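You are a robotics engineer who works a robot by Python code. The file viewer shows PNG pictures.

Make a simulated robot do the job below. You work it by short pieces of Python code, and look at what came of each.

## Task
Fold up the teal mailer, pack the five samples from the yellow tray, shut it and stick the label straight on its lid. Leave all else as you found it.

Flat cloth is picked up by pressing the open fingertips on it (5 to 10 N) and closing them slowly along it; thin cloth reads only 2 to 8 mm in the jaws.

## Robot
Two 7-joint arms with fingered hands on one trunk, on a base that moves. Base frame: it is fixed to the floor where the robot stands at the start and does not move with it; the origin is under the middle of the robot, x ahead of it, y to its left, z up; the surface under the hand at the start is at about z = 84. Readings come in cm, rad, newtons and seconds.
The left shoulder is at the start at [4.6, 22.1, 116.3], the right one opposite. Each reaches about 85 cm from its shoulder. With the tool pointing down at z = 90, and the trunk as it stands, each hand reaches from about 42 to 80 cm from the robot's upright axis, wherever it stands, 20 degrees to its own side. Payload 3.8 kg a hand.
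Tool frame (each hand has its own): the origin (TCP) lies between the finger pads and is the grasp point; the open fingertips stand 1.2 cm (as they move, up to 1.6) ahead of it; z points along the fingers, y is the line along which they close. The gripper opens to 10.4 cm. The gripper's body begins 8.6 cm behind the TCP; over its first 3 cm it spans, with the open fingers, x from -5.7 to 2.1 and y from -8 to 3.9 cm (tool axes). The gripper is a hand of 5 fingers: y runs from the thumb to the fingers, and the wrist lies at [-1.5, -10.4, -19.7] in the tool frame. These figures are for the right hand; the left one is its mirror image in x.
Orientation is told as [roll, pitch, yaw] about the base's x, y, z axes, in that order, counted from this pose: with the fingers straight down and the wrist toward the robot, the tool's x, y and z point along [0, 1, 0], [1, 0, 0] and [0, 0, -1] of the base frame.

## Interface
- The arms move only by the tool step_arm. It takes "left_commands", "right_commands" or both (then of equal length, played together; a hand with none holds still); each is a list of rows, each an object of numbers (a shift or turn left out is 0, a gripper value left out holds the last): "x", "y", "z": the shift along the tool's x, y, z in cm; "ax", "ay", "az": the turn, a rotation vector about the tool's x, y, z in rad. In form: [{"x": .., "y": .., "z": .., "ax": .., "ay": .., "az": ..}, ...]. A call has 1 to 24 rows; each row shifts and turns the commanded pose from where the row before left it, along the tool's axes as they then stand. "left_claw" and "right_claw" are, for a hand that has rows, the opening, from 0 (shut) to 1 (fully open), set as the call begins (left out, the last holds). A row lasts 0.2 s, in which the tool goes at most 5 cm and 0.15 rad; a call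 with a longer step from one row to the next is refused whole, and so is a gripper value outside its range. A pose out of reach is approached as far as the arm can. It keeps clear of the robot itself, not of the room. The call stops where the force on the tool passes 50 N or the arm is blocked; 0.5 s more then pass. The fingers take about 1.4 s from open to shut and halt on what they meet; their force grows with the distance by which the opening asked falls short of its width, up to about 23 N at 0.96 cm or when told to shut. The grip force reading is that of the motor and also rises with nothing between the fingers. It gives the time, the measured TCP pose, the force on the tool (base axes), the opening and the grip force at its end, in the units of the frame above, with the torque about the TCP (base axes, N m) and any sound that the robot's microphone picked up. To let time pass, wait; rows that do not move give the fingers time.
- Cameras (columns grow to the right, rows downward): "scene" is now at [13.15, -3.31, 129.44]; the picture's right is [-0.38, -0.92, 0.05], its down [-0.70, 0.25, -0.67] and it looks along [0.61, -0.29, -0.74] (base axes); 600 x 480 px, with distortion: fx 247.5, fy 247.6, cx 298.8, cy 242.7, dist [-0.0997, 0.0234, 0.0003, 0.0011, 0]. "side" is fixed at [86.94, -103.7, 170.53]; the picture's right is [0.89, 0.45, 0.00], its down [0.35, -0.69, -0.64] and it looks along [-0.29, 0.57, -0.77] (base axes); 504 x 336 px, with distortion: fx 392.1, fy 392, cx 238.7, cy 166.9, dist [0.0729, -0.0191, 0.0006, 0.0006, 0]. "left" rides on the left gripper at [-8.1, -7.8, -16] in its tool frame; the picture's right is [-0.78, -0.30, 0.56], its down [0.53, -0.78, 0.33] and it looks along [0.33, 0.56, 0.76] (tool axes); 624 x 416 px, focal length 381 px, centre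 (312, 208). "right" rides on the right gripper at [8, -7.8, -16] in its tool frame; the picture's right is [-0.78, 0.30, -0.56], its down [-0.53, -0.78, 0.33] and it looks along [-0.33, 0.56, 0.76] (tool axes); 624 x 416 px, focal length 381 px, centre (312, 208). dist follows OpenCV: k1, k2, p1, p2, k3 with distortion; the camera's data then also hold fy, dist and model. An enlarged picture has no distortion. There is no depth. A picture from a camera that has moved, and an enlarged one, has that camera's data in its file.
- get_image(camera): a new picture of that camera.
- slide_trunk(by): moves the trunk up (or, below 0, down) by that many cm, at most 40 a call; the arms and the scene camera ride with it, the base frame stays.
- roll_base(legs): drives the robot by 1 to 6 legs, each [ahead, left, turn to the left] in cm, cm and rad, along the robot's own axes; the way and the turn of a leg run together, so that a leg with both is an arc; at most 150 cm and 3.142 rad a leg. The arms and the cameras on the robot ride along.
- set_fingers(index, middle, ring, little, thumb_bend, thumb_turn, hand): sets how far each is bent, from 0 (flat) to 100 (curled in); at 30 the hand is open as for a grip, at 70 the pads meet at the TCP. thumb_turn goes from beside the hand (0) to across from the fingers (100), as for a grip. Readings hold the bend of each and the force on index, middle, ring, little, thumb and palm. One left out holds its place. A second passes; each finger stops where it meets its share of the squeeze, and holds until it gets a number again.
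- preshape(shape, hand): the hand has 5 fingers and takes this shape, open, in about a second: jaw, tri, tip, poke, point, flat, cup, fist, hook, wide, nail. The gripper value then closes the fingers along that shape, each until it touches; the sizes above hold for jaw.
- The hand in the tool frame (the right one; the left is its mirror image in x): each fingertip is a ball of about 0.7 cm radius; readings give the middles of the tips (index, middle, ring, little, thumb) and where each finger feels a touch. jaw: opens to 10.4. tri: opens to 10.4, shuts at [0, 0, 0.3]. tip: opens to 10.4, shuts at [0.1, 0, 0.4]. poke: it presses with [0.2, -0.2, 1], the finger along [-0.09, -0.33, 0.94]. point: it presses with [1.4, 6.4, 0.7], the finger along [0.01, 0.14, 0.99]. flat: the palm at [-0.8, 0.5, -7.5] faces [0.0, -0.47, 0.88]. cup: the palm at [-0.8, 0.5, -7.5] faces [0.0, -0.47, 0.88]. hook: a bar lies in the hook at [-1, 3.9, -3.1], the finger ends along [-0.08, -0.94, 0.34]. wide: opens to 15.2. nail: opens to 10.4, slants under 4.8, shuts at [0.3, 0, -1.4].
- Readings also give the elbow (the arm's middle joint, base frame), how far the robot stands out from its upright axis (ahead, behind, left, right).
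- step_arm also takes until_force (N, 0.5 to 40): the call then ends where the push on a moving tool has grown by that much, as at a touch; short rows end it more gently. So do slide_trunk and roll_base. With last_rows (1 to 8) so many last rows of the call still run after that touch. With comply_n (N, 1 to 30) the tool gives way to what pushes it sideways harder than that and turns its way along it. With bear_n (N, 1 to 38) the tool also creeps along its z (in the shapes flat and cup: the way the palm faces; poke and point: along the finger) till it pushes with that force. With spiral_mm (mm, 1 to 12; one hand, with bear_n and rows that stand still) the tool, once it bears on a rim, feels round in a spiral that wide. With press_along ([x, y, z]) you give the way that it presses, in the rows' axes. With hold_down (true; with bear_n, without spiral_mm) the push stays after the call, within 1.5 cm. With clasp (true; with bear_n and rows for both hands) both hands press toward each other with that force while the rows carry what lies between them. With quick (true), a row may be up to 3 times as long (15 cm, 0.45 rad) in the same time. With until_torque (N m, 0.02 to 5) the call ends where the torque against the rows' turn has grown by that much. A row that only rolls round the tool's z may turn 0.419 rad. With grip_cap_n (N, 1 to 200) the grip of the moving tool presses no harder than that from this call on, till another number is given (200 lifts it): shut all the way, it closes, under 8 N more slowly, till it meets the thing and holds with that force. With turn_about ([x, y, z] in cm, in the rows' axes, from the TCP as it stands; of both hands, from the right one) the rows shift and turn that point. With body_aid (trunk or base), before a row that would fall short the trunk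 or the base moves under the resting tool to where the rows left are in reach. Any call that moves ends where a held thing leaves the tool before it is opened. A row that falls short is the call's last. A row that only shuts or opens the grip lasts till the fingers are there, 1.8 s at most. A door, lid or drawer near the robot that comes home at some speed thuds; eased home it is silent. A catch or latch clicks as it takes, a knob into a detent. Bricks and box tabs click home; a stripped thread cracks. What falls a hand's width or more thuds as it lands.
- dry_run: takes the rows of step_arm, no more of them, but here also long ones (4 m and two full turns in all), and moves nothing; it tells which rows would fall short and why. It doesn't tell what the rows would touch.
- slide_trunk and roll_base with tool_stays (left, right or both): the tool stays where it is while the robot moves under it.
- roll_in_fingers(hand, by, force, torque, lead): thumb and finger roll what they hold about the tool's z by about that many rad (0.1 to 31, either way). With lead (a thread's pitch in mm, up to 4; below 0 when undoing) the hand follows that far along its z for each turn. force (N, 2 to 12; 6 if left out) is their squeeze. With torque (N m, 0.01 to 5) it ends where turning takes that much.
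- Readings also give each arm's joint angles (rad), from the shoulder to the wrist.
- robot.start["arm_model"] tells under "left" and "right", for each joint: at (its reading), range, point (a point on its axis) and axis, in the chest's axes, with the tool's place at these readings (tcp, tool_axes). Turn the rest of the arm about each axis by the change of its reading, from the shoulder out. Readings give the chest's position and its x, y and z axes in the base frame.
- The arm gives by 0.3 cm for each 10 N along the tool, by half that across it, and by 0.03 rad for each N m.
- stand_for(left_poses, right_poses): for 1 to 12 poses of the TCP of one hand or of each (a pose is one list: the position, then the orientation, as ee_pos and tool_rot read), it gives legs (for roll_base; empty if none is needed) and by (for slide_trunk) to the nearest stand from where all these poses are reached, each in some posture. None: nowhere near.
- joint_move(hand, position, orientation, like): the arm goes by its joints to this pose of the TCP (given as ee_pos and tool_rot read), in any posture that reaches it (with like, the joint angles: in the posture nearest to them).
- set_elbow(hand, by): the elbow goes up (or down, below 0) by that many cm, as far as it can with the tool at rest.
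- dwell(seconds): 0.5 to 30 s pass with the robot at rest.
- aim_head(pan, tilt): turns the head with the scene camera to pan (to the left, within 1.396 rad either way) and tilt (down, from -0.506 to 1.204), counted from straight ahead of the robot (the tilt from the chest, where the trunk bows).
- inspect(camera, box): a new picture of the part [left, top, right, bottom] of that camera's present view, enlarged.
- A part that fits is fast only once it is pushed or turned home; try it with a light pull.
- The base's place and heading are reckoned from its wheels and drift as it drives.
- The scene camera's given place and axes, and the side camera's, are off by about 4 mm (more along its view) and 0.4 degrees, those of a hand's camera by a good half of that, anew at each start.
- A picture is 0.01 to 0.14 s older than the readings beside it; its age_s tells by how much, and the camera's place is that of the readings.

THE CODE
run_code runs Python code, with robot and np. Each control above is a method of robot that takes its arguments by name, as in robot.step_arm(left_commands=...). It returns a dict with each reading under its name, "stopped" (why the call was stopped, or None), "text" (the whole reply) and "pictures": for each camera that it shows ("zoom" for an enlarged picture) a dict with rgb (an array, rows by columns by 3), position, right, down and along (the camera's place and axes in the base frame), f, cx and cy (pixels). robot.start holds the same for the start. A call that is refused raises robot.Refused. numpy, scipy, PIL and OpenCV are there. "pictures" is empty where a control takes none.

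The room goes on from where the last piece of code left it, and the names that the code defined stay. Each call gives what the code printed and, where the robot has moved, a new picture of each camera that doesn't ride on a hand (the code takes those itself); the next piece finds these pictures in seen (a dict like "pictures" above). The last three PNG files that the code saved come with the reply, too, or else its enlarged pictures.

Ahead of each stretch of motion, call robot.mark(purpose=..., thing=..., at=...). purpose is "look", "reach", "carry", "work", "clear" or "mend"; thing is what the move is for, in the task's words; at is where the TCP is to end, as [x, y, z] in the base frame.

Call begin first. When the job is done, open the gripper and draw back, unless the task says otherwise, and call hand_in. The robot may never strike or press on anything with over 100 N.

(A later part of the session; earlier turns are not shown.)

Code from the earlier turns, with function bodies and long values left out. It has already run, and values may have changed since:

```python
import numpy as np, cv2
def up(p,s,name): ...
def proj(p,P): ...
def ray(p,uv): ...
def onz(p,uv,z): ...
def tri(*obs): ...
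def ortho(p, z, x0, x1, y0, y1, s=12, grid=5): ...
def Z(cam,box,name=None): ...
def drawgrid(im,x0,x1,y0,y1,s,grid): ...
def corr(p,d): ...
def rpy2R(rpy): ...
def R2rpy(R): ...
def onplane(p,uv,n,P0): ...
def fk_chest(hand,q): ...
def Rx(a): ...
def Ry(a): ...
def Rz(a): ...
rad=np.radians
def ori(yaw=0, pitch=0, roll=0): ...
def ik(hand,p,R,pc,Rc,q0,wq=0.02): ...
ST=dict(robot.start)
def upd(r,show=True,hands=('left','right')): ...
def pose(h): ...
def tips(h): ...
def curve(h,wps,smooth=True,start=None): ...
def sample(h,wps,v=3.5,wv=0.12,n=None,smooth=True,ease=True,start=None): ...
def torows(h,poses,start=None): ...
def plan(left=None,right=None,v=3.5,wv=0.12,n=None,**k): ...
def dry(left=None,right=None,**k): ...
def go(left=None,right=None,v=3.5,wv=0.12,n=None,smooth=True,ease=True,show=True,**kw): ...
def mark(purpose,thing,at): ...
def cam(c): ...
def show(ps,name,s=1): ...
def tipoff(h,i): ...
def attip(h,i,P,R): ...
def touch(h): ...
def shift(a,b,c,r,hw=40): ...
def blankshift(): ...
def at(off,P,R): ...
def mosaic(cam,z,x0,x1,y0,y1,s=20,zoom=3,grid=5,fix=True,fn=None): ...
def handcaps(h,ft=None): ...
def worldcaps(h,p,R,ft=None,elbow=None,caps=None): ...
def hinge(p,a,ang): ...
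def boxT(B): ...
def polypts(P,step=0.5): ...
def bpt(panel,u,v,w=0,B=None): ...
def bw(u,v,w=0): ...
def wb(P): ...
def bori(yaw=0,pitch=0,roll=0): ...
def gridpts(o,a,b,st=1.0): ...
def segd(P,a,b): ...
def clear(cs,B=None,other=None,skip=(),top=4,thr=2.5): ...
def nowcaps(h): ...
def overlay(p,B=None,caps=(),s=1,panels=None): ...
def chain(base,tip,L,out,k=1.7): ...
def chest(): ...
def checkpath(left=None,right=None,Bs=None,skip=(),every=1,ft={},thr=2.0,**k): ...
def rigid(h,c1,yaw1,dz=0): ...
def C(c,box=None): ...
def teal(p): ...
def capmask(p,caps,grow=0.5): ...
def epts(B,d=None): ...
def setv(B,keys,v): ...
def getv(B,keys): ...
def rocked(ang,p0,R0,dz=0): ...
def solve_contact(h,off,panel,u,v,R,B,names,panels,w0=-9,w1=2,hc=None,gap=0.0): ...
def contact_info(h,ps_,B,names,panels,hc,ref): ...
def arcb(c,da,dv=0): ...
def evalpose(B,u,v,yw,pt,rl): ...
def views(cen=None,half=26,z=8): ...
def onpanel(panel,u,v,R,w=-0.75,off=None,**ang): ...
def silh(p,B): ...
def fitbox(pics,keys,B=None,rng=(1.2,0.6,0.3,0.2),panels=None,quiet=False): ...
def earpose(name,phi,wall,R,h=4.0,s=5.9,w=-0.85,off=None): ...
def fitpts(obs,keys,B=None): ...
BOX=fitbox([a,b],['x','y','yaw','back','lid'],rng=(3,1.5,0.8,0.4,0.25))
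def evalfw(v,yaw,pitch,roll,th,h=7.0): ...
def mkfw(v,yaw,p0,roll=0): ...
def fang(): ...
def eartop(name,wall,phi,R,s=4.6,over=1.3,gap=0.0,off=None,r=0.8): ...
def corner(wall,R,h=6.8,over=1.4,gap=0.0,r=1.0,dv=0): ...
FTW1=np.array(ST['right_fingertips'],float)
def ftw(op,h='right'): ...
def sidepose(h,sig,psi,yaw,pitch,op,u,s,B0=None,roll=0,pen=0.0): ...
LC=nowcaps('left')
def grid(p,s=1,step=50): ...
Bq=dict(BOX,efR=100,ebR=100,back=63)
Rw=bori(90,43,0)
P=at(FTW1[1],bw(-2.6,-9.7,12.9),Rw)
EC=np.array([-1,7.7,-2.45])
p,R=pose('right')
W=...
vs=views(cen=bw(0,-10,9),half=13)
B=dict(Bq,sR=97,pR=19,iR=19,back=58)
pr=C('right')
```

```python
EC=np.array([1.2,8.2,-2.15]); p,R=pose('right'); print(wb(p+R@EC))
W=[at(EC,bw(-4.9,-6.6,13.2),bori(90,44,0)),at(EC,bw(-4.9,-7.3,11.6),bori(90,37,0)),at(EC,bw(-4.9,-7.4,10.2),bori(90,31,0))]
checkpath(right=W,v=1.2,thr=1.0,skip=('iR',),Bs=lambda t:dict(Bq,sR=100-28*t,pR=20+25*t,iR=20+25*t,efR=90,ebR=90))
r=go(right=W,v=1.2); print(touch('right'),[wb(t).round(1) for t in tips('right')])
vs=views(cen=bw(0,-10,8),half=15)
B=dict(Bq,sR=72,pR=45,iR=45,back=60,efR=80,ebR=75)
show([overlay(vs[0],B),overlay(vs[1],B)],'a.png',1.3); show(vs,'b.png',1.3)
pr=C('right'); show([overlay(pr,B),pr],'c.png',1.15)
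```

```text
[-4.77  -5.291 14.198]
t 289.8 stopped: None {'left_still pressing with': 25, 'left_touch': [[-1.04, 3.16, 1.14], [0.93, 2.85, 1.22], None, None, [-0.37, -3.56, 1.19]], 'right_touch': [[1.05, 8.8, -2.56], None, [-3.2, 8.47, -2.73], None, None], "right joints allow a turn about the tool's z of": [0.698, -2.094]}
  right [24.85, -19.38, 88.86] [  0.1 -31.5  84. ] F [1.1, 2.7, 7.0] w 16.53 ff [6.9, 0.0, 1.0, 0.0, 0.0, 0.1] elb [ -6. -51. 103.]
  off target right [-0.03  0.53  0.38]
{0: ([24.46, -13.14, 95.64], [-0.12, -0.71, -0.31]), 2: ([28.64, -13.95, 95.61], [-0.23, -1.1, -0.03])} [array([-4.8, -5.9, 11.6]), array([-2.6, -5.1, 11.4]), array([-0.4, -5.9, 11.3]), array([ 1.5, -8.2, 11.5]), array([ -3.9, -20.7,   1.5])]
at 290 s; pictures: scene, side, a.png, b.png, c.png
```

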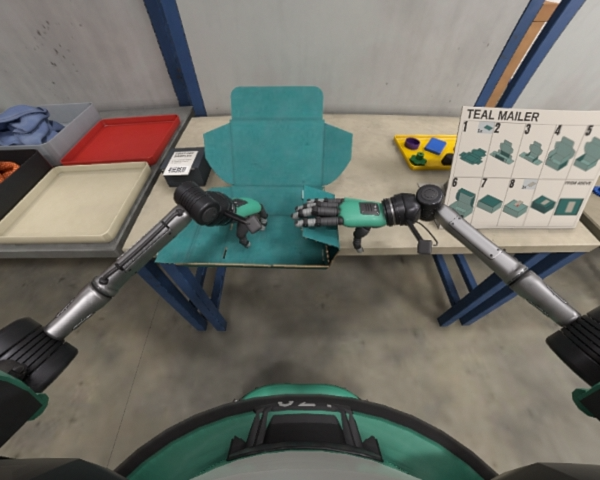

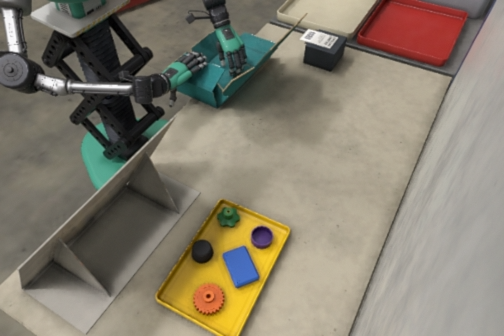

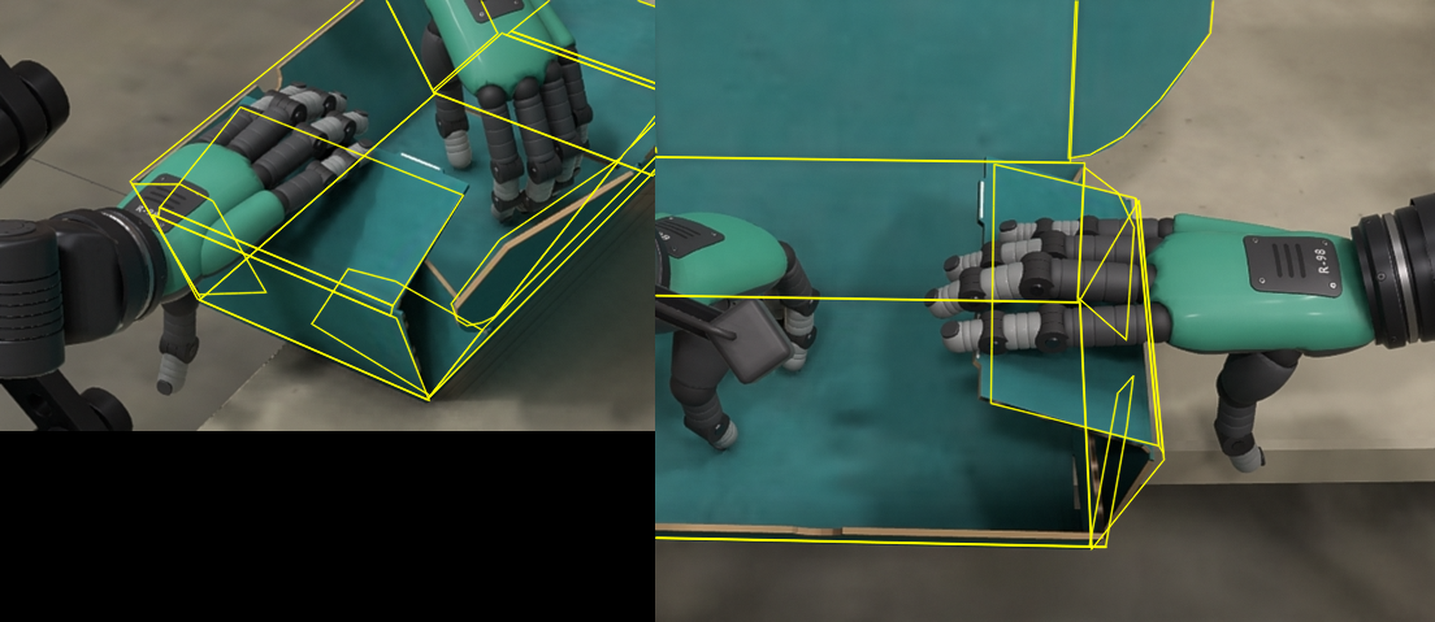

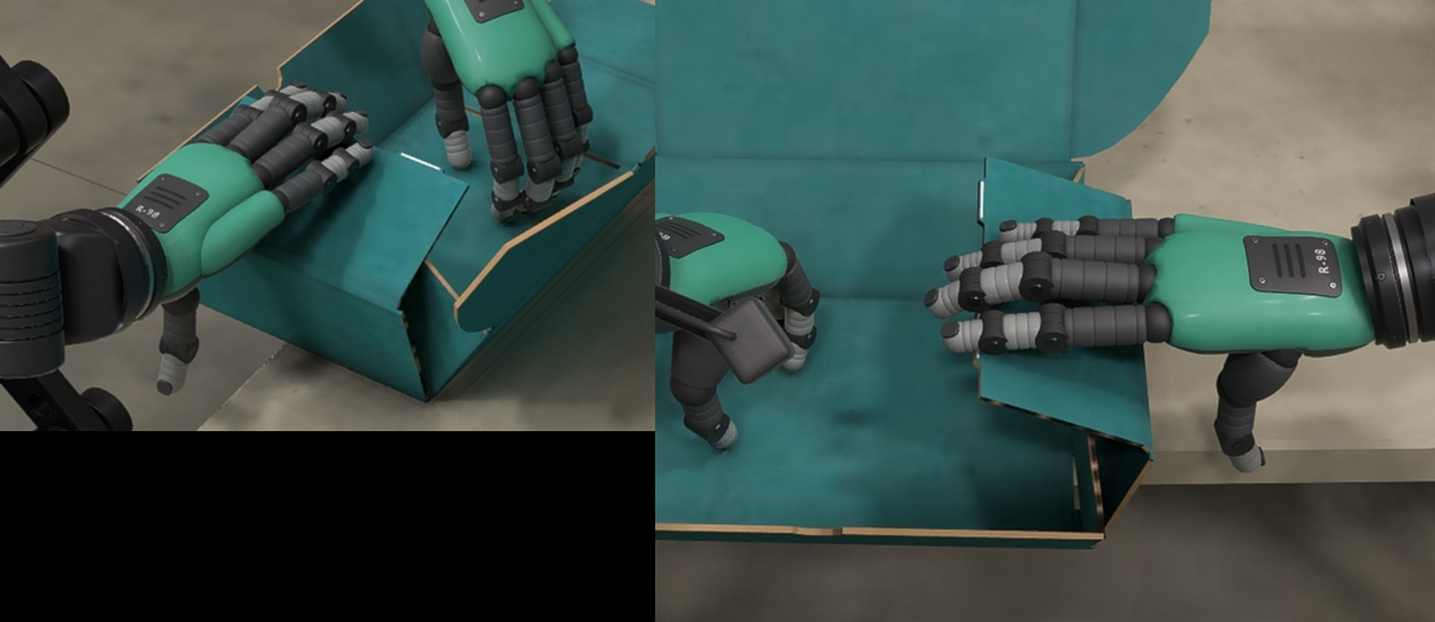

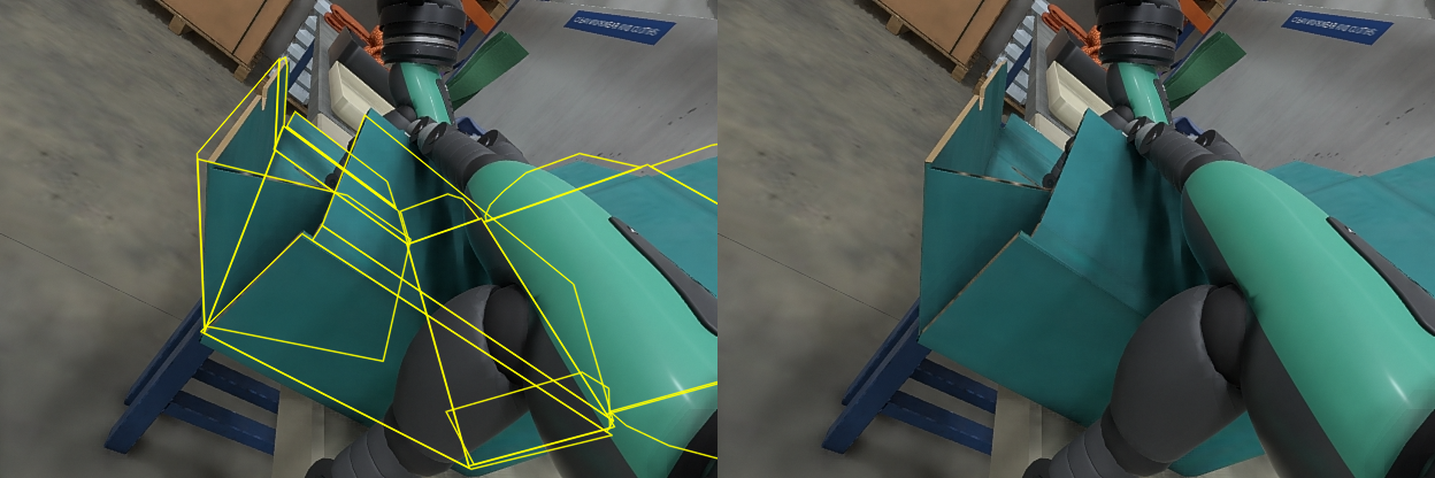

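```python
from scipy.optimize import minimize
EPT=np.array([[5.4,7.6],[7.9,6.35],[2.7,7.78],[7.9,0.3]])
def earpts(th,ph,sg):
    al=np.pi/2-th; be=ph-np.pi/2; a=EPT[:,0]*np.cos(be); h=EPT[:,1]
    return np.c_[sg*(8.4+h*np.sin(al)-a*np.cos(al)),-12.55+EPT[:,0]*np.sin(be),h*np.cos(al)+a*np.sin(al)]
def sidegeo(s,ps):
    A=np.array([-12.8,0.]); d1=np.array([-np.cos(s),np.sin(s)]); B_=A+8.32*d1; d2=np.array([-np.cos(s+ps/2),np.sin(s+ps/2)]); C_=B_+0.58*d2; d3=np.array([-np.cos(s+ps),np.sin(s+ps)])
    return A,d1,B_,C_,d3,C_+8.2*d3
def cont(q):
    P=np.vstack([earpts(q[0],q[1],-1),earpts(q[2],q[3],1)]); A,d1,B_,C_,d3,E=sidegeo(q[4],q[5]); X=P[:,1:]
    n3=np.array([d3[1],-d3[0]]); n1=np.array([d1[1],-d1[0]])
    g=np.r_[(X-C_)@n3-0.11,(X-A)@n1-0.22,P[:,2]-0.0]
    t=np.vstack([np.c_[P[:,0],(X-C_)@d3],np.c_[P[:,0],(X-A)@d1],P[:,:2]])
    act=np.r_[(np.abs(P[:,0])<8.2)&(t[:8,1]<8.0)&(t[:8,1]>-1.0),np.abs(P[:,0])<8.6,np.ones(8,bool)]
    return np.where(act,g,1.0),t,E
def simside(q0,path,mu=0.35,kh=10.,verbose=True,step=0.15):
    q=np.radians(q0).astype(float); KC=150.; FR=np.array([1.8,.5,1.8,.5,1.2,.8]); N=np.zeros(24); out=[]; cur=sidegeo(q[4],q[5])[-1]; psm=q[5]
    for tg in path:
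        tg=np.array(tg,float); n=max(1,int(np.linalg.norm(tg-cur)/step)); c0=cur.copy()
        for i in range(n):
            cur=c0+(tg-c0)*(i+1)/n; qp=q.copy(); g0,t0,_=cont(qp)
            for it in range(6):
                def En(x):
                    g,t,E=cont(x); pen=np.maximum(-g,0)
                    sp=12*(x[5]-psm) if x[5]>psm else 12*(x[5]-psm)+0.5*(12/(0.5*psm))*(x[5]-psm)**2
                    return 7.5*(x[0]-rad(66))**2+2.5*(x[1]-rad(72))**2+7.5*(x[2]-rad(73))**2+7.5*np.sin(x[2])+2.5*(x[3]-rad(66))**2+5*(x[4]-rad(50))**2+sp+FR@np.sqrt((x-qp)**2+1e-7)+0.5*KC*pen@pen+mu*N@np.sqrt(((t-t0)**2).sum(1)+1e-5)+0.5*kh*((E-cur)**2).sum()
                q=minimize(En,q,method='BFGS',options=dict(maxiter=40,gtol=1e-3)).x
                Nn=KC*np.maximum(-cont(q)[0],0); dn=np.abs(Nn-N).max(); N=0.4*N+0.6*Nn
                if dn<0.08: break
            psm=max(psm,q[5])
        E=cont(q)[2]; out.append((np.degrees(q),kh*(E-cur)))
        if verbose: print(tg,'q',np.degrees(q).round(0),'F',(kh*(E-cur)).round(1),'N',N[:8].round(1))
    return out
import time; t0=time.time()
for mu in(0.3,0.4):
    print('mu',mu); o=simside([59,108,58,108,100,39],[(-5.1,13.9),(-6.6,12.9),(-7.1,11.4),(-7.0,10.3)],mu=mu)
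print(time.time()-t0)
```

```text
mu 0.3
[-5.1 13.9] q [ 59. 109.  58. 109.  98.  41.] F [-0.5  1.9] N [1.2 0.  0.  0.  1.4 0.  0.  0. ]
[-6.6 12.9] q [61. 92. 58. 94. 83. 65.] F [0.5 2.4] N [0.  0.4 0.  0.  0.  0.7 0.  0. ]
[-7.1 11.4] q [64. 87. 61. 92. 75. 83.] F [0.6 2.5] N [0.  0.5 0.  0.  0.  1.1 0.  0. ]
[-7.  10.3] q [66. 91. 63. 94. 75. 88.] F [1.8 6.1] N [5.8 0.  0.  0.  5.4 0.7 0.  0. ]
mu 0.4
[-5.1 13.9] q [ 59. 109.  58. 109.  98.  41.] F [-0.5  2. ] N [1.3 0.  0.  0.  1.5 0.  0.  0. ]
[-6.6 12.9] q [60. 92. 58. 94. 83. 64.] F [0.5 2.5] N [0.  0.4 0.  0.  0.  0.9 0.  0. ]
[-7.1 11.4] q [64. 88. 61. 92. 76. 82.] F [0.8 2.7] N [0.  0.8 0.  0.  0.  1.5 0.  0. ]
[-7.  10.3] q [65. 90. 62. 94. 76. 86.] F [2.6 8. ] N [11.1  2.7  0.   0.   2.1  2.5  0.   0. ]
13.24285888671875
at 290 s; pictures: none, as the robot has not moved
```

```python
BASEP=[(-5.1,13.9),(-6.6,12.9),(-7.1,11.4),(-7.0,10.3)]
for mu in(0.35,0.45):
    q0=simside([59,108,58,108,100,39],BASEP,mu=mu,verbose=False)[-1][0]; print('mu',mu,q0.round())
    print(' down'); simside(q0,[(-7,10.3),(-7,9.6),(-7,9.0)],mu=mu)
    print(' out'); simside(q0,[(-7,10.3),(-8,10.1),(-9,9.8),(-10,9.4),(-11,8.9),(-11.5,8.3)],mu=mu)
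```

```text
mu 0.35 [65. 90. 62. 94. 76. 87.]
 down
[-7.  10.3] q [65. 91. 63. 94. 76. 87.] F [2.6 7.2] N [8.8 0.  0.  0.  4.5 1.9 0.  0. ]
[-7.   9.6] q [65. 92. 63. 96. 76. 88.] F [ 4.6 11.5] N [15.8  0.   0.   0.  10.   1.7  0.   0. ]
[-7.  9.] q [65. 94. 63. 98. 77. 89.] F [ 6.8 15.1] N [20.9  0.3  0.   0.  14.8  1.8  0.   0. ]
 out
[-7.  10.3] q [65. 91. 63. 94. 76. 87.] F [2.6 7.2] N [8.8 0.  0.  0.  4.5 1.9 0.  0. ]
[-8.  10.1] q [67. 85. 64. 89. 70. 91.] F [3.3 8.9] N [11.6  0.3  0.   0.   4.1  1.3  0.   0. ]
[-9.   9.8] q [69. 79. 66. 84. 64. 96.] F [ 3.7 11. ] N [12.3  0.   0.   0.   6.2  0.6  0.   0. ]
[-10.    9.4] q [ 75.  78.  72.  83.  54. 105.] F [2.  8.3] N [3.5 0.  0.  0.  6.5 0.  0.  0. ]
[-11.    8.9] q [ 81.  79.  80.  82.  46. 113.] F [1.3 6. ] N [2.7 0.  0.  0.  2.7 0.  0.  0. ]
[-11.5   8.3] q [ 85.  82.  85.  82.  40. 119.] F [1.  6.2] N [2.7 0.  0.  0.  2.4 0.  0.  0. ]
mu 0.45 [64. 90. 62. 94. 76. 85.]
 down
[-7.  10.3] q [64. 90. 62. 94. 76. 85.] F [3.2 8.5] N [9.8 2.4 0.  0.  2.9 4.1 0.  0. ]
[-7.   9.6] q [65. 92. 62. 95. 77. 86.] F [ 5.1 13.2] N [15.1  4.3  0.   0.   8.5  5.5  0.   0. ]
[-7.  9.] q [65. 94. 63. 97. 78. 87.] F [ 7.2 17.1] N [19.6  5.1  0.   0.  13.4  6.5  0.   0. ]
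 out
[-7.  10.3] q [64. 90. 62. 94. 76. 85.] F [3.2 8.5] N [9.8 2.4 0.  0.  2.9 4.1 0.  0. ]
[-8.  10.1] q [66. 85. 64. 89. 71. 90.] F [ 4.2 10.4] N [10.7  6.2  0.   0.   1.6  3.6  0.   0. ]
[-9.   9.8] q [68. 79. 65. 83. 65. 94.] F [ 4.8 12.8] N [12.2  7.1  0.   0.   2.5  3.5  0.   0. ]
[-10.    9.4] q [70. 77. 68. 78. 58. 99.] F [ 4.6 14.7] N [ 6.9  0.   0.   0.  10.2  6.   0.   0. ]
[-11.    8.9] q [ 72.  75.  72.  74.  51. 104.] F [ 4.4 16.3] N [ 6.6  0.   0.   0.  14.   0.1  0.   0. ]
[-11.5   8.3] q [ 75.  74.  74.  73.  46. 108.] F [ 3.6 19. ] N [ 6.8  0.   0.   0.  15.8  0.   0.   0. ]
at 290 s; pictures: none, as the robot has not moved
```

```python
def rel(h,du=0,dv=0,dw=0,R=None):
    p,R0=pose(h); return (p+Rz(BOX['yaw'])@np.array([du,dv,dw],float),R0 if R is None else R)
W=[rel('right',0,-1,-0.2),rel('right',0,-2,-0.5),rel('right',0,-3,-0.85)]
mark('work','right inner wall of the teal mailer',W[-1][0])
r=go(right=W,v=0.7); print(touch('right'),[wb(t).round(1) for t in tips('right')])
vs=views(cen=bw(0,-10,8),half=15)
B=dict(Bq,sR=55,pR=52,iR=52,front=74,back=72,efR=78,ebR=82)
show([overlay(vs[0],B),overlay(vs[1],B)],'a.png',1.3); show(vs,'b.png',1.3)
```

```text
t 291.6 stopped: None {'left_still pressing with': 25, 'left_touch': [[-0.95, 3.19, 1.21], [0.84, 2.85, 1.19], None, None, [-0.28, -3.8, 1.31]], 'right_touch': [[1.24, 9.0, -2.48], None, [-3.19, 8.69, -2.52], None, None], "right joints allow a turn about the tool's z of": [0.698, -2.094]}
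  right [24.42, -22.5, 88.0] [  0.  -32.   84.2] F [2.2, 2.3, 10.9] w 16.57 ff [7.2, 0.0, 2.9, 0.0, 0.0, 0.0] elb [ -7. -52. 103.]
{0: ([23.83, -16.09, 94.87], [-0.01, -0.5, -0.42]), 2: ([28.21, -16.82, 94.74], [-0.14, -0.93, -0.2])} [array([-5.2, -9.1, 10.9]), array([-2.9, -8.3, 10.4]), array([-0.7, -9. , 10.6]), array([  1.4, -11.4,  10.7]), array([ -4. , -23.8,   0.6])]
at 292 s; pictures: scene, side, a.png, b.png
```

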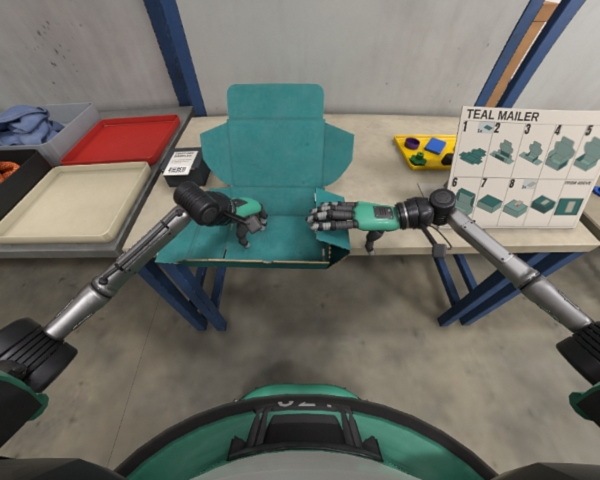

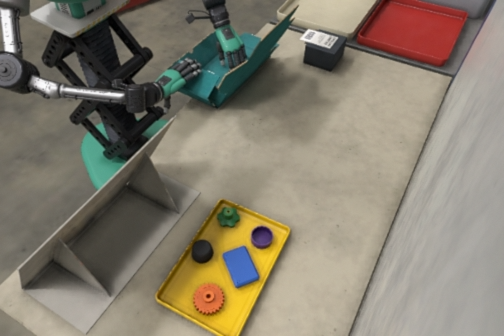

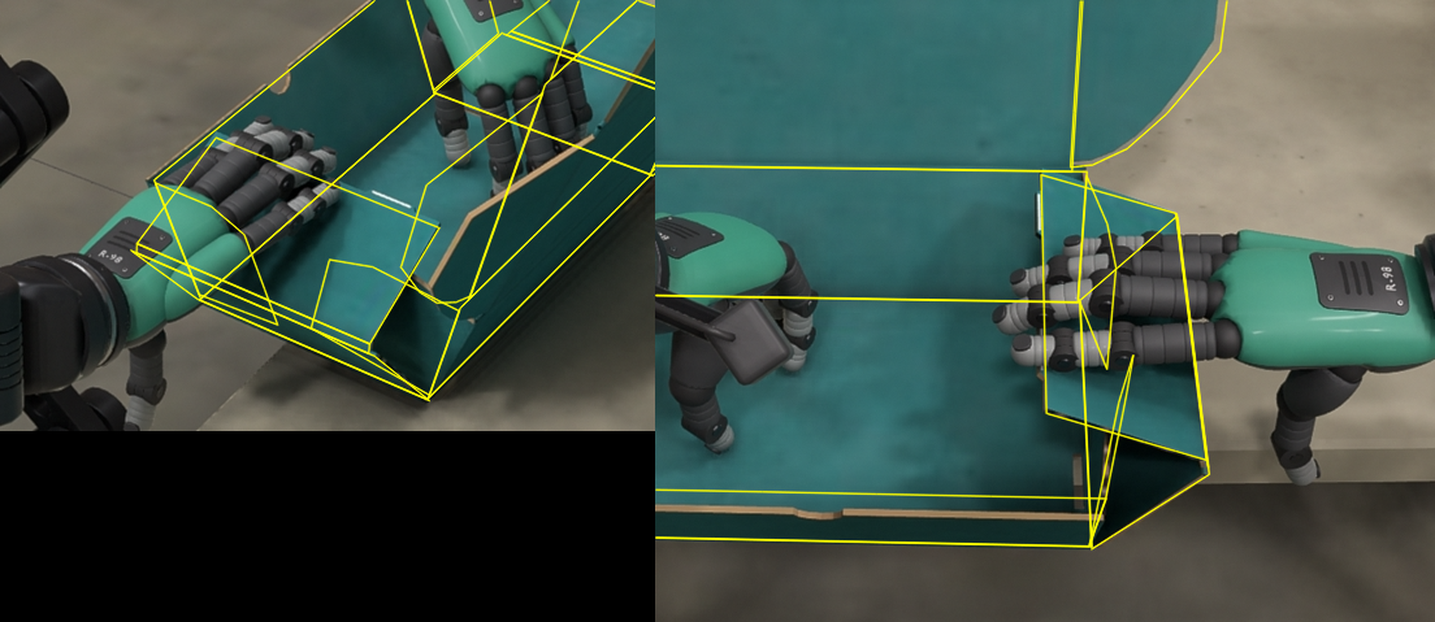

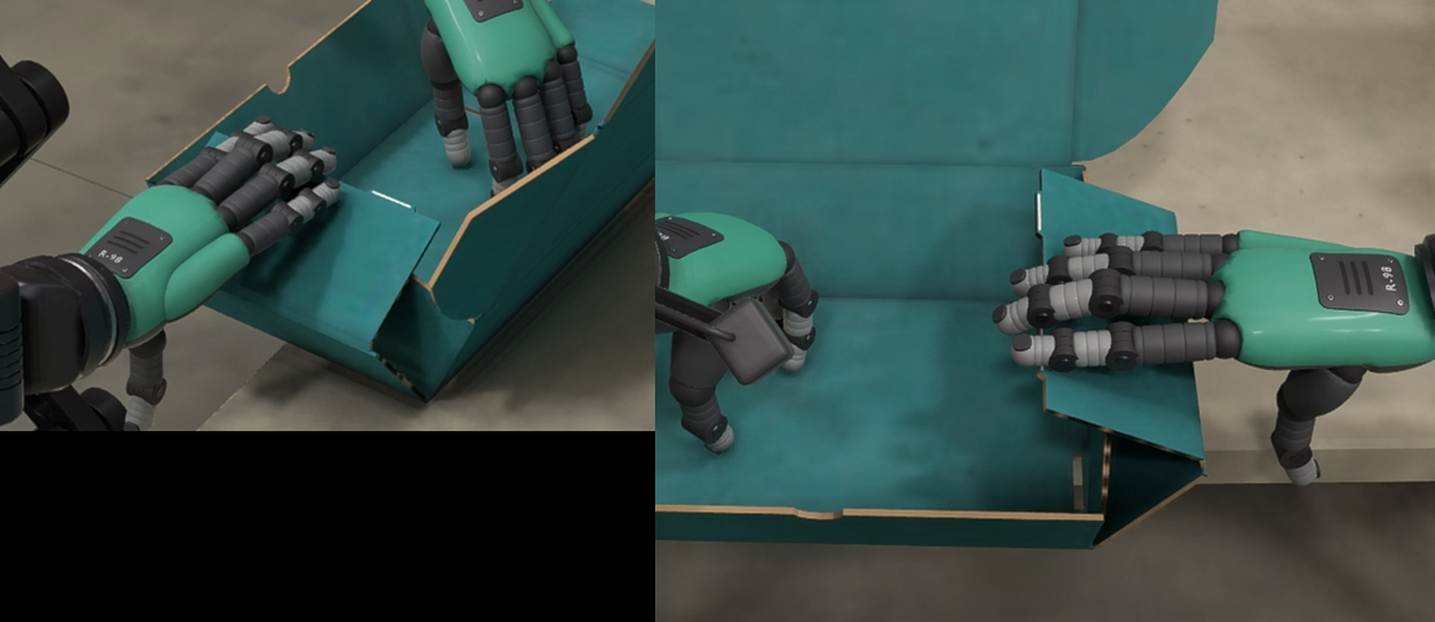

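```python
B=dict(Bq,sR=56.5,pR=50.5,iR=50.5,front=69,back=67,efR=82,ebR=82)
vs=views(cen=bw(0,-11,7),half=13)
show([overlay(vs[0],B),overlay(vs[1],B)],'a.png',1.3)
print(sidegeo(rad(56.5),rad(101))[-1], ST['left_finger forces'],ST['left_force'],ST['right_force'])
for mu in(0.4,0.45):
    q0=[69,81,67,82,56.5,101]; print('mu',mu)
    simside(q0,[(-10.3,9.1),(-11,8.6),(-11.6,8.1),(-12,7.6),(-12,7.2)],mu=mu)
```

```text
[-9.647 10.631] [13.8, 6.2, 0.1, 0.1, 4.6, 0.0] [1.1, -1.5, 24.1] [2.2, 2.3, 10.9]
mu 0.4
[-10.3   9.1] q [ 70.  78.  68.  81.  55. 102.] F [ 3.6 15.2] N [10.7  0.   0.   0.   8.5  1.4  0.   0. ]
[-11.    8.6] q [ 74.  76.  71.  79.  49. 107.] F [ 2.7 16.5] N [ 9.9  0.   0.   0.  10.3  0.   0.   0. ]
[-11.6   8.1] q [ 85.  82.  83.  85.  39. 119.] F [1.  7.4] N [3.2 0.  0.  0.  3.1 0.  0.  0. ]
[-12.    7.6] q [ 88.  85.  88.  85.  35. 124.] F [1.  7.4] N [3.1 0.  0.5 0.  2.2 0.  0.  0. ]
[-12.    7.2] q [ 88.  85.  88.  85.  35. 124.] F [ 0.8 11. ] N [2.7 0.  2.5 0.  2.2 0.  2.2 0. ]
mu 0.45
[-10.3   9.1] q [ 69.  78.  68.  81.  55. 101.] F [ 3.8 15.7] N [10.   0.   0.   0.   8.   3.6  0.   0. ]
[-11.    8.6] q [ 71.  74.  69.  77.  50. 104.] F [ 4.  19.7] N [12.8  2.7  0.   0.   8.2  3.   0.   0. ]
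[-11.6   8.1] q [ 74.  73.  72.  74.  45. 107.] F [ 3.4 21.8] N [10.3  0.   0.   0.  14.6  1.4  0.   0. ]
[-12.    7.6] q [ 82.  78.  81.  78.  38. 116.] F [ 1.4 16.3] N [ 6.4  0.   0.   0.  11.2  0.   0.   0. ]
[-12.    7.2] q [ 88.  85.  88.  85.  35. 124.] F [ 1.1 11.4] N [3.8 0.  0.8 0.  4.5 0.  1.1 0. ]
at 292 s; pictures: a.png
```

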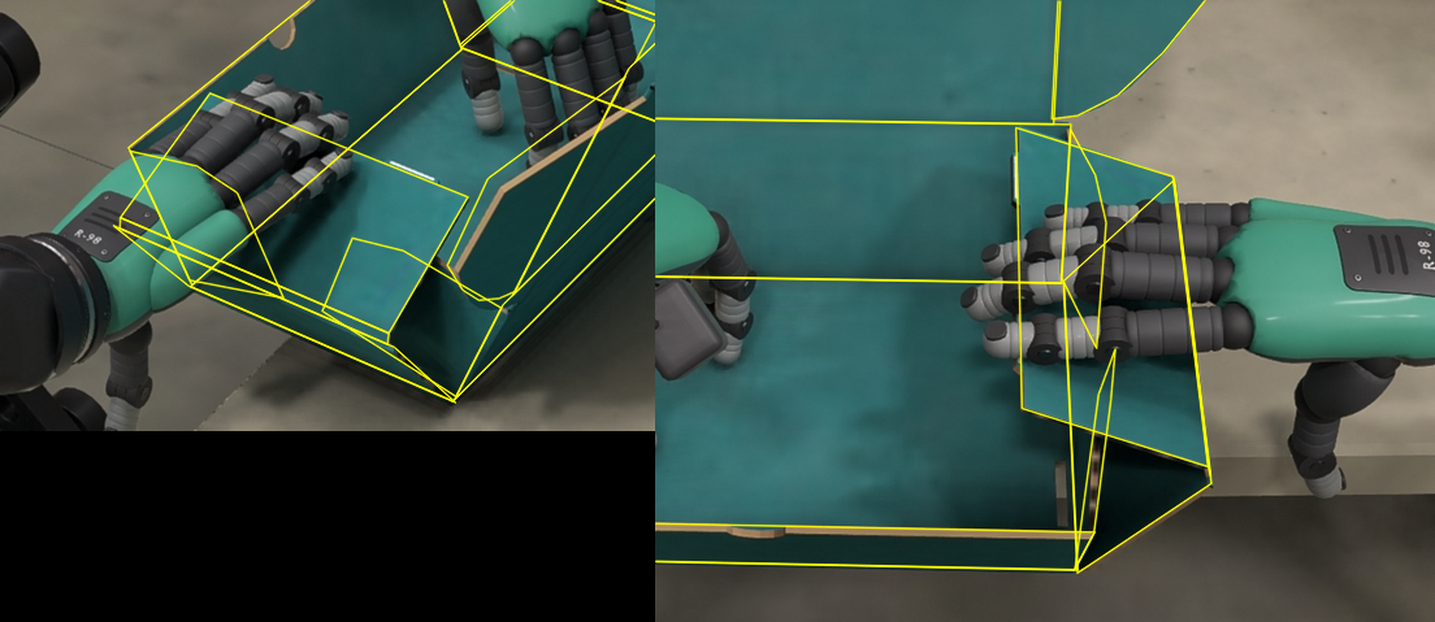

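```python
W=[rel('right',0,-1.0,-0.7),rel('right',0,-1.7,-1.3),rel('right',0,-2.1,-1.7)]
r=go(right=W,v=0.5); print(touch('right'),[wb(t).round(1) for t in tips('right')],ST['left_finger forces'])
vs=views(cen=bw(0,-11,7),half=14)
B=dict(Bq,sR=40,pR=59,iR=59,front=84,back=83,efR=82,ebR=84)
show([overlay(vs[0],B),overlay(vs[1],B)],'a.png',1.3); show(vs,'b.png',1.3)
```

```text
t 293.5 stopped: None {'left_still pressing with': 25, 'left_touch': [[-0.99, 3.3, 1.18], [0.93, 3.12, 1.15], None, None, [-0.34, -3.69, 1.18]], 'right_touch': [[0.99, 9.04, -2.62], [-0.99, 8.89, -2.56], [-3.22, 8.67, -2.59], None, None], "right joints allow a turn about the tool's z of": [0.873, -1.92]}
  right [24.28, -24.61, 87.03] [ -1.  -33.4  84.9] F [-0.9, 1.3, 20.9] w 16.63 ff [10.9, 2.3, 7.7, 0.0, 0.1, 0.0] elb [ -8. -52. 103.]
  off target right [ 0.07 -0.02  0.73]
{0: ([23.8, -18.43, 94.18], [-0.05, -0.73, -0.44]), 1: ([25.76, -18.72, 94.08], [-0.31, -1.33, 0.3]), 2: ([27.96, -19.14, 94.01], [-0.26, -0.83, -0.12])} [array([ -5. , -11.2,  10.3]), array([ -2.8, -10.7,   9.4]), array([ -0.5, -11.4,   9.8]), array([  1.3, -13.7,   9.9]), array([ -3.8, -25.8,  -0.6])] [8.0, 8.4, 0.0, 0.0, 8.0, 0.0]
at 294 s; pictures: scene, side, a.png, b.png
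```

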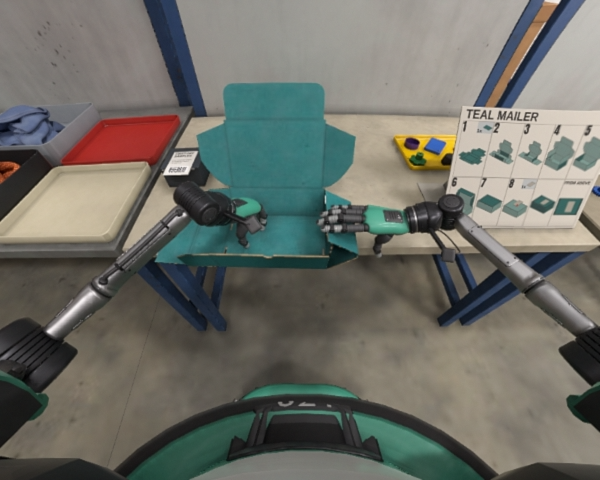

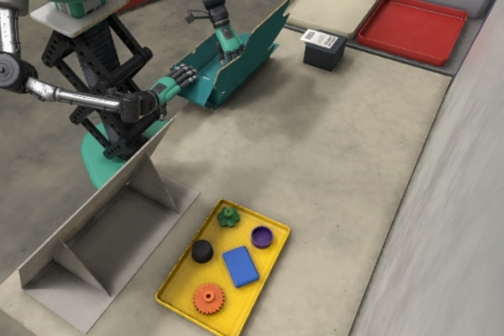

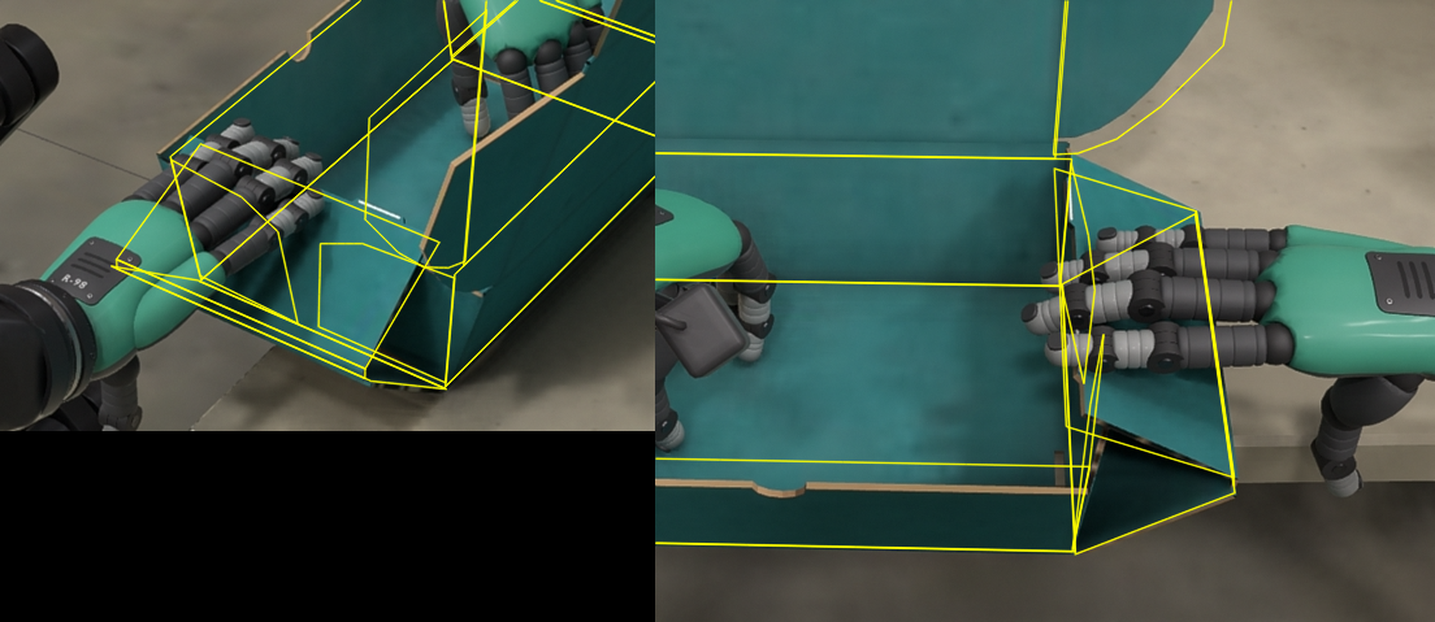

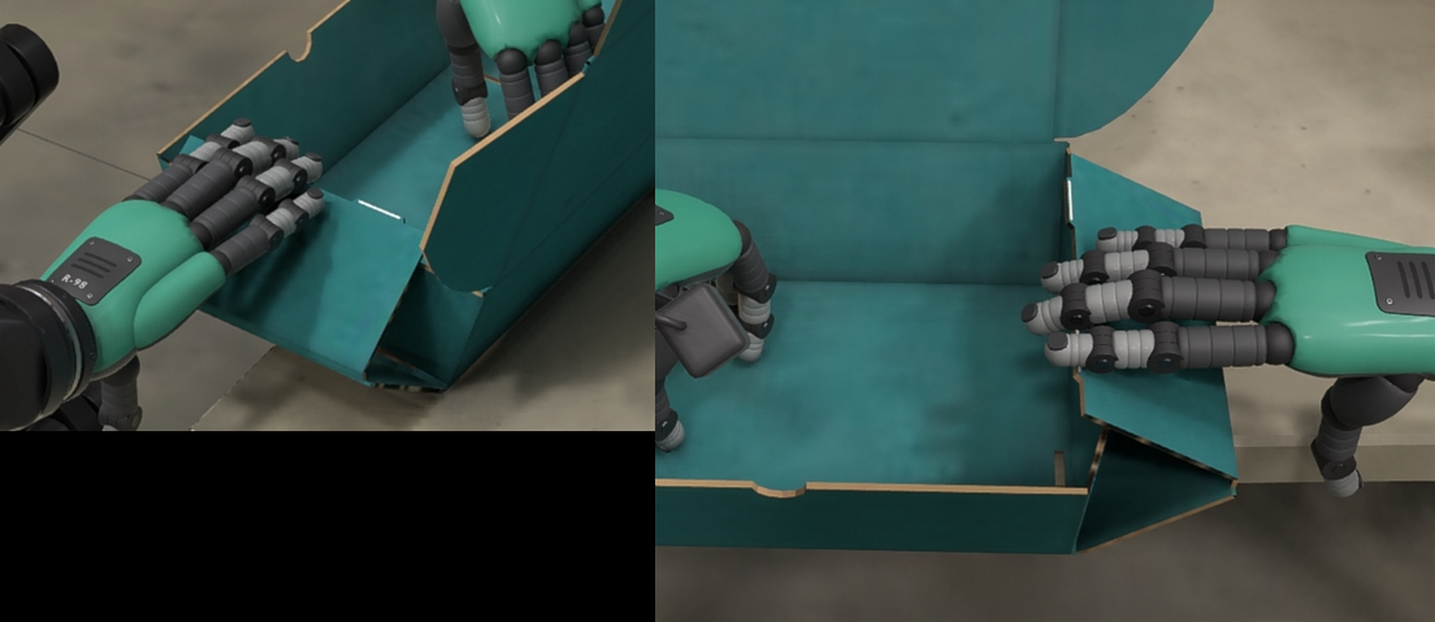

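```python
B=dict(Bq,sR=39,pR=55.5,iR=55.5,front=76,back=73,efR=73,ebR=73)
vs=views(cen=bw(0,-12,6),half=12)
pr=C('right')
show([overlay(vs[0],B),overlay(vs[1],B)],'a.png',1.3); show([overlay(pr,B),pr],'b.png',1.15)
HIST=BASEP+[(-8,10.1),(-9,9.8),(-10,9.45),(-11,8.75),(-11.7,8.15),(-12.1,7.75)]
for mu in(0.5,0.6):
    print('mu',mu); simside([59,108,58,108,100,39],HIST,mu=mu,kh=9)
```

```text
mu 0.5
[-5.1 13.9] q [ 59. 110.  58. 110.  98.  41.] F [-0.5  2.1] N [1.4 0.  0.  0.  1.7 0.  0.  0. ]
[-6.6 12.9] q [60. 92. 58. 94. 84. 64.] F [0.5 2.6] N [0.  0.6 0.  0.  0.  1.1 0.  0. ]
[-7.1 11.4] q [63. 88. 60. 92. 76. 81.] F [1.  3.3] N [0.  1.3 0.  0.  0.  2.6 0.  0. ]
[-7.  10.3] q [64. 90. 62. 94. 77. 85.] F [2.7 8.6] N [9.6 6.4 0.  0.  0.  4.6 0.  0. ]
[-8.  10.1] q [65. 85. 63. 89. 71. 88.] F [ 4.3 10.7] N [ 9.2 10.7  0.   0.   0.   3.9  0.   0. ]
[-9.   9.8] q [67. 79. 64. 84. 66. 92.] F [ 4.8 13.2] N [10.1 14.4  0.   0.   0.   3.9  0.   0. ]
[-10.     9.45] q [69. 76. 67. 78. 59. 97.] F [ 4.9 13.7] N [7.1 2.2 0.  0.  5.6 6.6 0.  0. ]
[-11.     8.75] q [ 70.  74.  70.  74.  53. 101.] F [ 5.9 18.1] N [ 6.1  0.3  0.   0.  10.6  8.5  0.   0. ]
[-11.7    8.15] q [ 72.  72.  72.  72.  47. 106.] F [ 4.8 20.6] N [10.2  0.3  0.   0.  11.6  2.7  0.   0. ]
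[-12.1    7.75] q [ 74.  71.  74.  71.  43. 108.] F [ 3.8 22.1] N [11.3  0.   0.   0.  12.6  1.   0.   0. ]
mu 0.6
[-5.1 13.9] q [ 59. 110.  58. 110.  98.  41.] F [-0.5  2.1] N [1.6 0.  0.  0.  1.9 0.  0.  0. ]
[-6.6 12.9] q [60. 92. 57. 94. 84. 64.] F [0.6 2.8] N [0.  0.7 0.  0.  0.  1.4 0.  0. ]
[-7.1 11.4] q [62. 89. 60. 91. 77. 79.] F [1.8 5.3] N [0.  2.9 0.  0.  0.  6.3 0.  0. ]
[-7.  10.3] q [63. 91. 60. 93. 78. 81.] F [ 3.9 11.2] N [ 4.9  7.9  0.   0.   0.  15.   0.   0. ]
[-8.  10.1] q [63. 85. 60. 88. 73. 84.] F [ 5.4 14.4] N [ 0.  12.6  0.   0.   0.  21.6  0.   0. ]
[-9.   9.8] q [64. 80. 61. 82. 68. 86.] F [ 5.7 18.6] N [ 0.  15.9  0.   0.   0.  28.6  0.   0. ]
[-10.     9.45] q [66. 76. 62. 75. 62. 90.] F [ 5.5 20.9] N [ 0.   0.8  0.   0.   0.  47.1  0.   0. ]
[-11.     8.75] q [66. 75. 63. 73. 59. 92.] F [11.2 26. ] N [ 0.   0.5  0.   0.   1.4 49.9  0.   0. ]
[-11.7    8.15] q [68. 73. 65. 70. 54. 96.] F [10.9 29.2] N [ 0.   0.6  0.   0.   2.2 48.5  0.   0. ]
[-12.1    7.75] q [69. 72. 66. 69. 50. 99.] F [10.  31.2] N [ 0.   0.7  0.   0.   2.5 47.7  0.   0. ]
at 294 s; pictures: a.png, b.png
```

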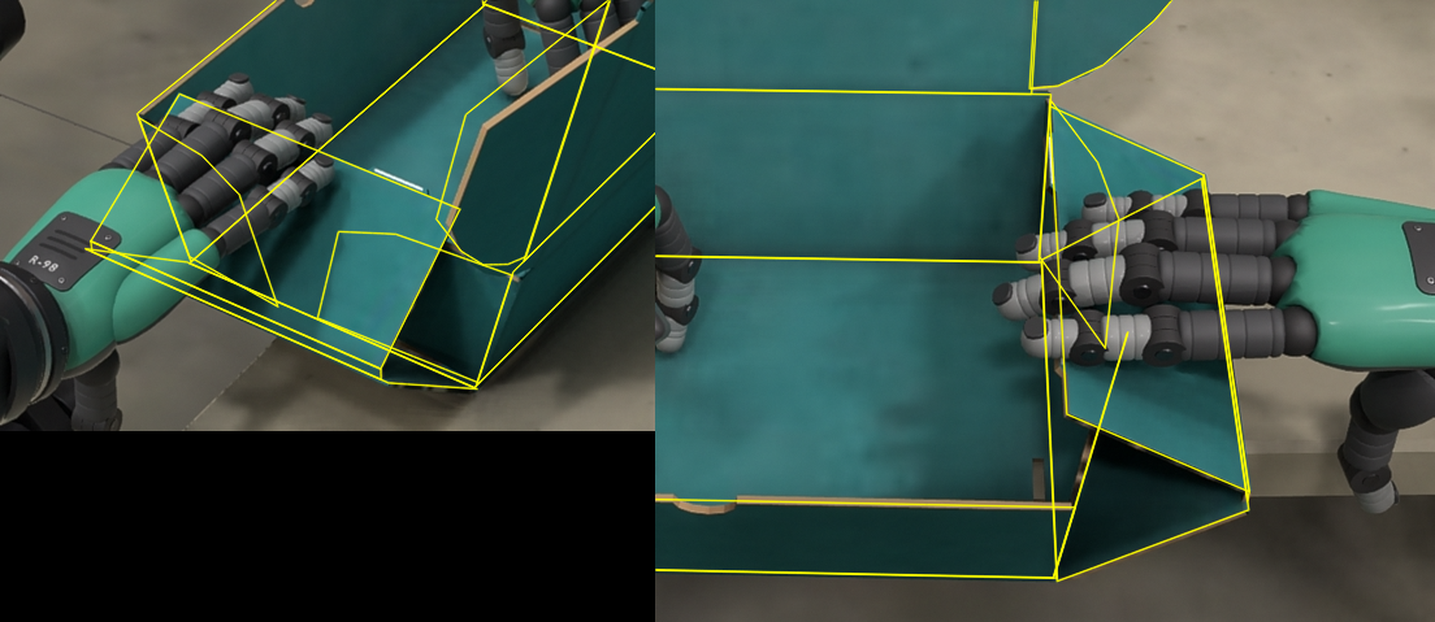

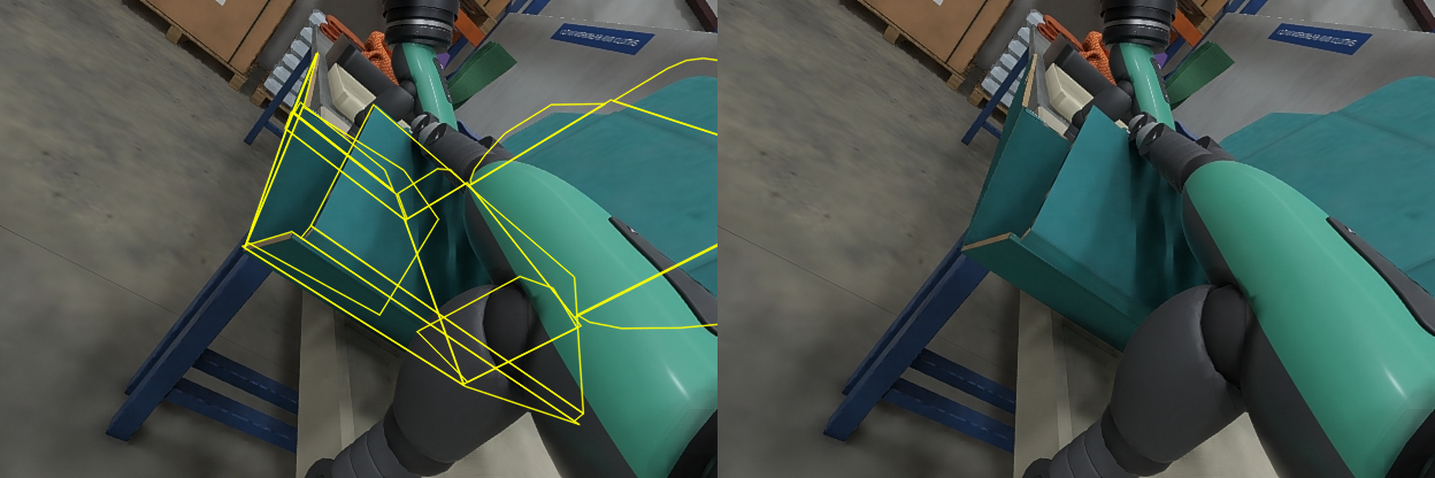

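```python
q0=[75.5,73,74,73,39,111]
g,t,E=cont(np.radians(q0)); print(g.round(2),E)
for mu in(0.48,0.52):
    print('mu',mu)
    simside(q0,[(-12.3,8.0),(-12.8,7.5),(-13.3,7.0),(-13.6,6.6),(-13.8,6.2)],mu=mu,kh=9)
```

```text
[-0.02  0.14  0.78  5.22 -0.09  0.02  0.77  5.05  5.67  4.73  5.8   0.18  5.73  4.85  5.81  0.33  8.65  8.04  8.18  2.18  8.73  8.19  8.19  2.37] [-12.119   9.914]
mu 0.48
[-12.3   8. ] q [ 76.  75.  76.  75.  37. 113.] F [ 0.7 15.1] N [6.3 0.  0.  0.  8.3 0.  0.  0. ]
[-12.8   7.5] q [ 84.  83.  85.  82.  29. 123.] F [-0.   8.3] N [3.1 0.  0.  0.  3.2 0.  0.  0. ]
[-13.3   7. ] q [ 86.  79.  87.  79.  22. 131.] F [0.8 3.5] N [0.  0.9 0.  0.  0.  0.4 0.  0. ]
[-13.6   6.6] q [ 87.  79.  87.  78.  19. 133.] F [0.6 5.2] N [0.  1.  0.  0.  0.  1.9 0.  0. ]
[-13.8   6.2] q [ 88.  79.  88.  78.  16. 134.] F [0. 7.] N [0.  1.  0.  0.  0.  3.7 0.  0. ]
mu 0.52
[-12.3   8. ] q [ 75.  73.  74.  73.  39. 111.] F [ 1.2 17.2] N [7.7 0.  0.  0.  9.5 0.  0.  0. ]
[-12.8   7.5] q [ 76.  69.  76.  69.  35. 113.] F [ 0.6 20.2] N [ 8.4  0.   0.   0.  11.2  0.4  0.   0. ]
[-13.3   7. ] q [ 85.  78.  85.  77.  25. 124.] F [-0.6 11.7] N [4.  0.  0.  0.  5.6 0.  0.  0. ]
[-13.6   6.6] q [ 87.  78.  87.  78.  19. 132.] F [0.6 5.8] N [0.  1.3 0.  0.  0.  2.2 0.  0. ]
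[-13.8   6.2] q [ 87.  78.  87.  78.  16. 133.] F [0.1 7.7] N [0.  2.  0.  0.  0.  3.4 0.  0. ]
at 294 s; pictures: none, as the robot has not moved
```

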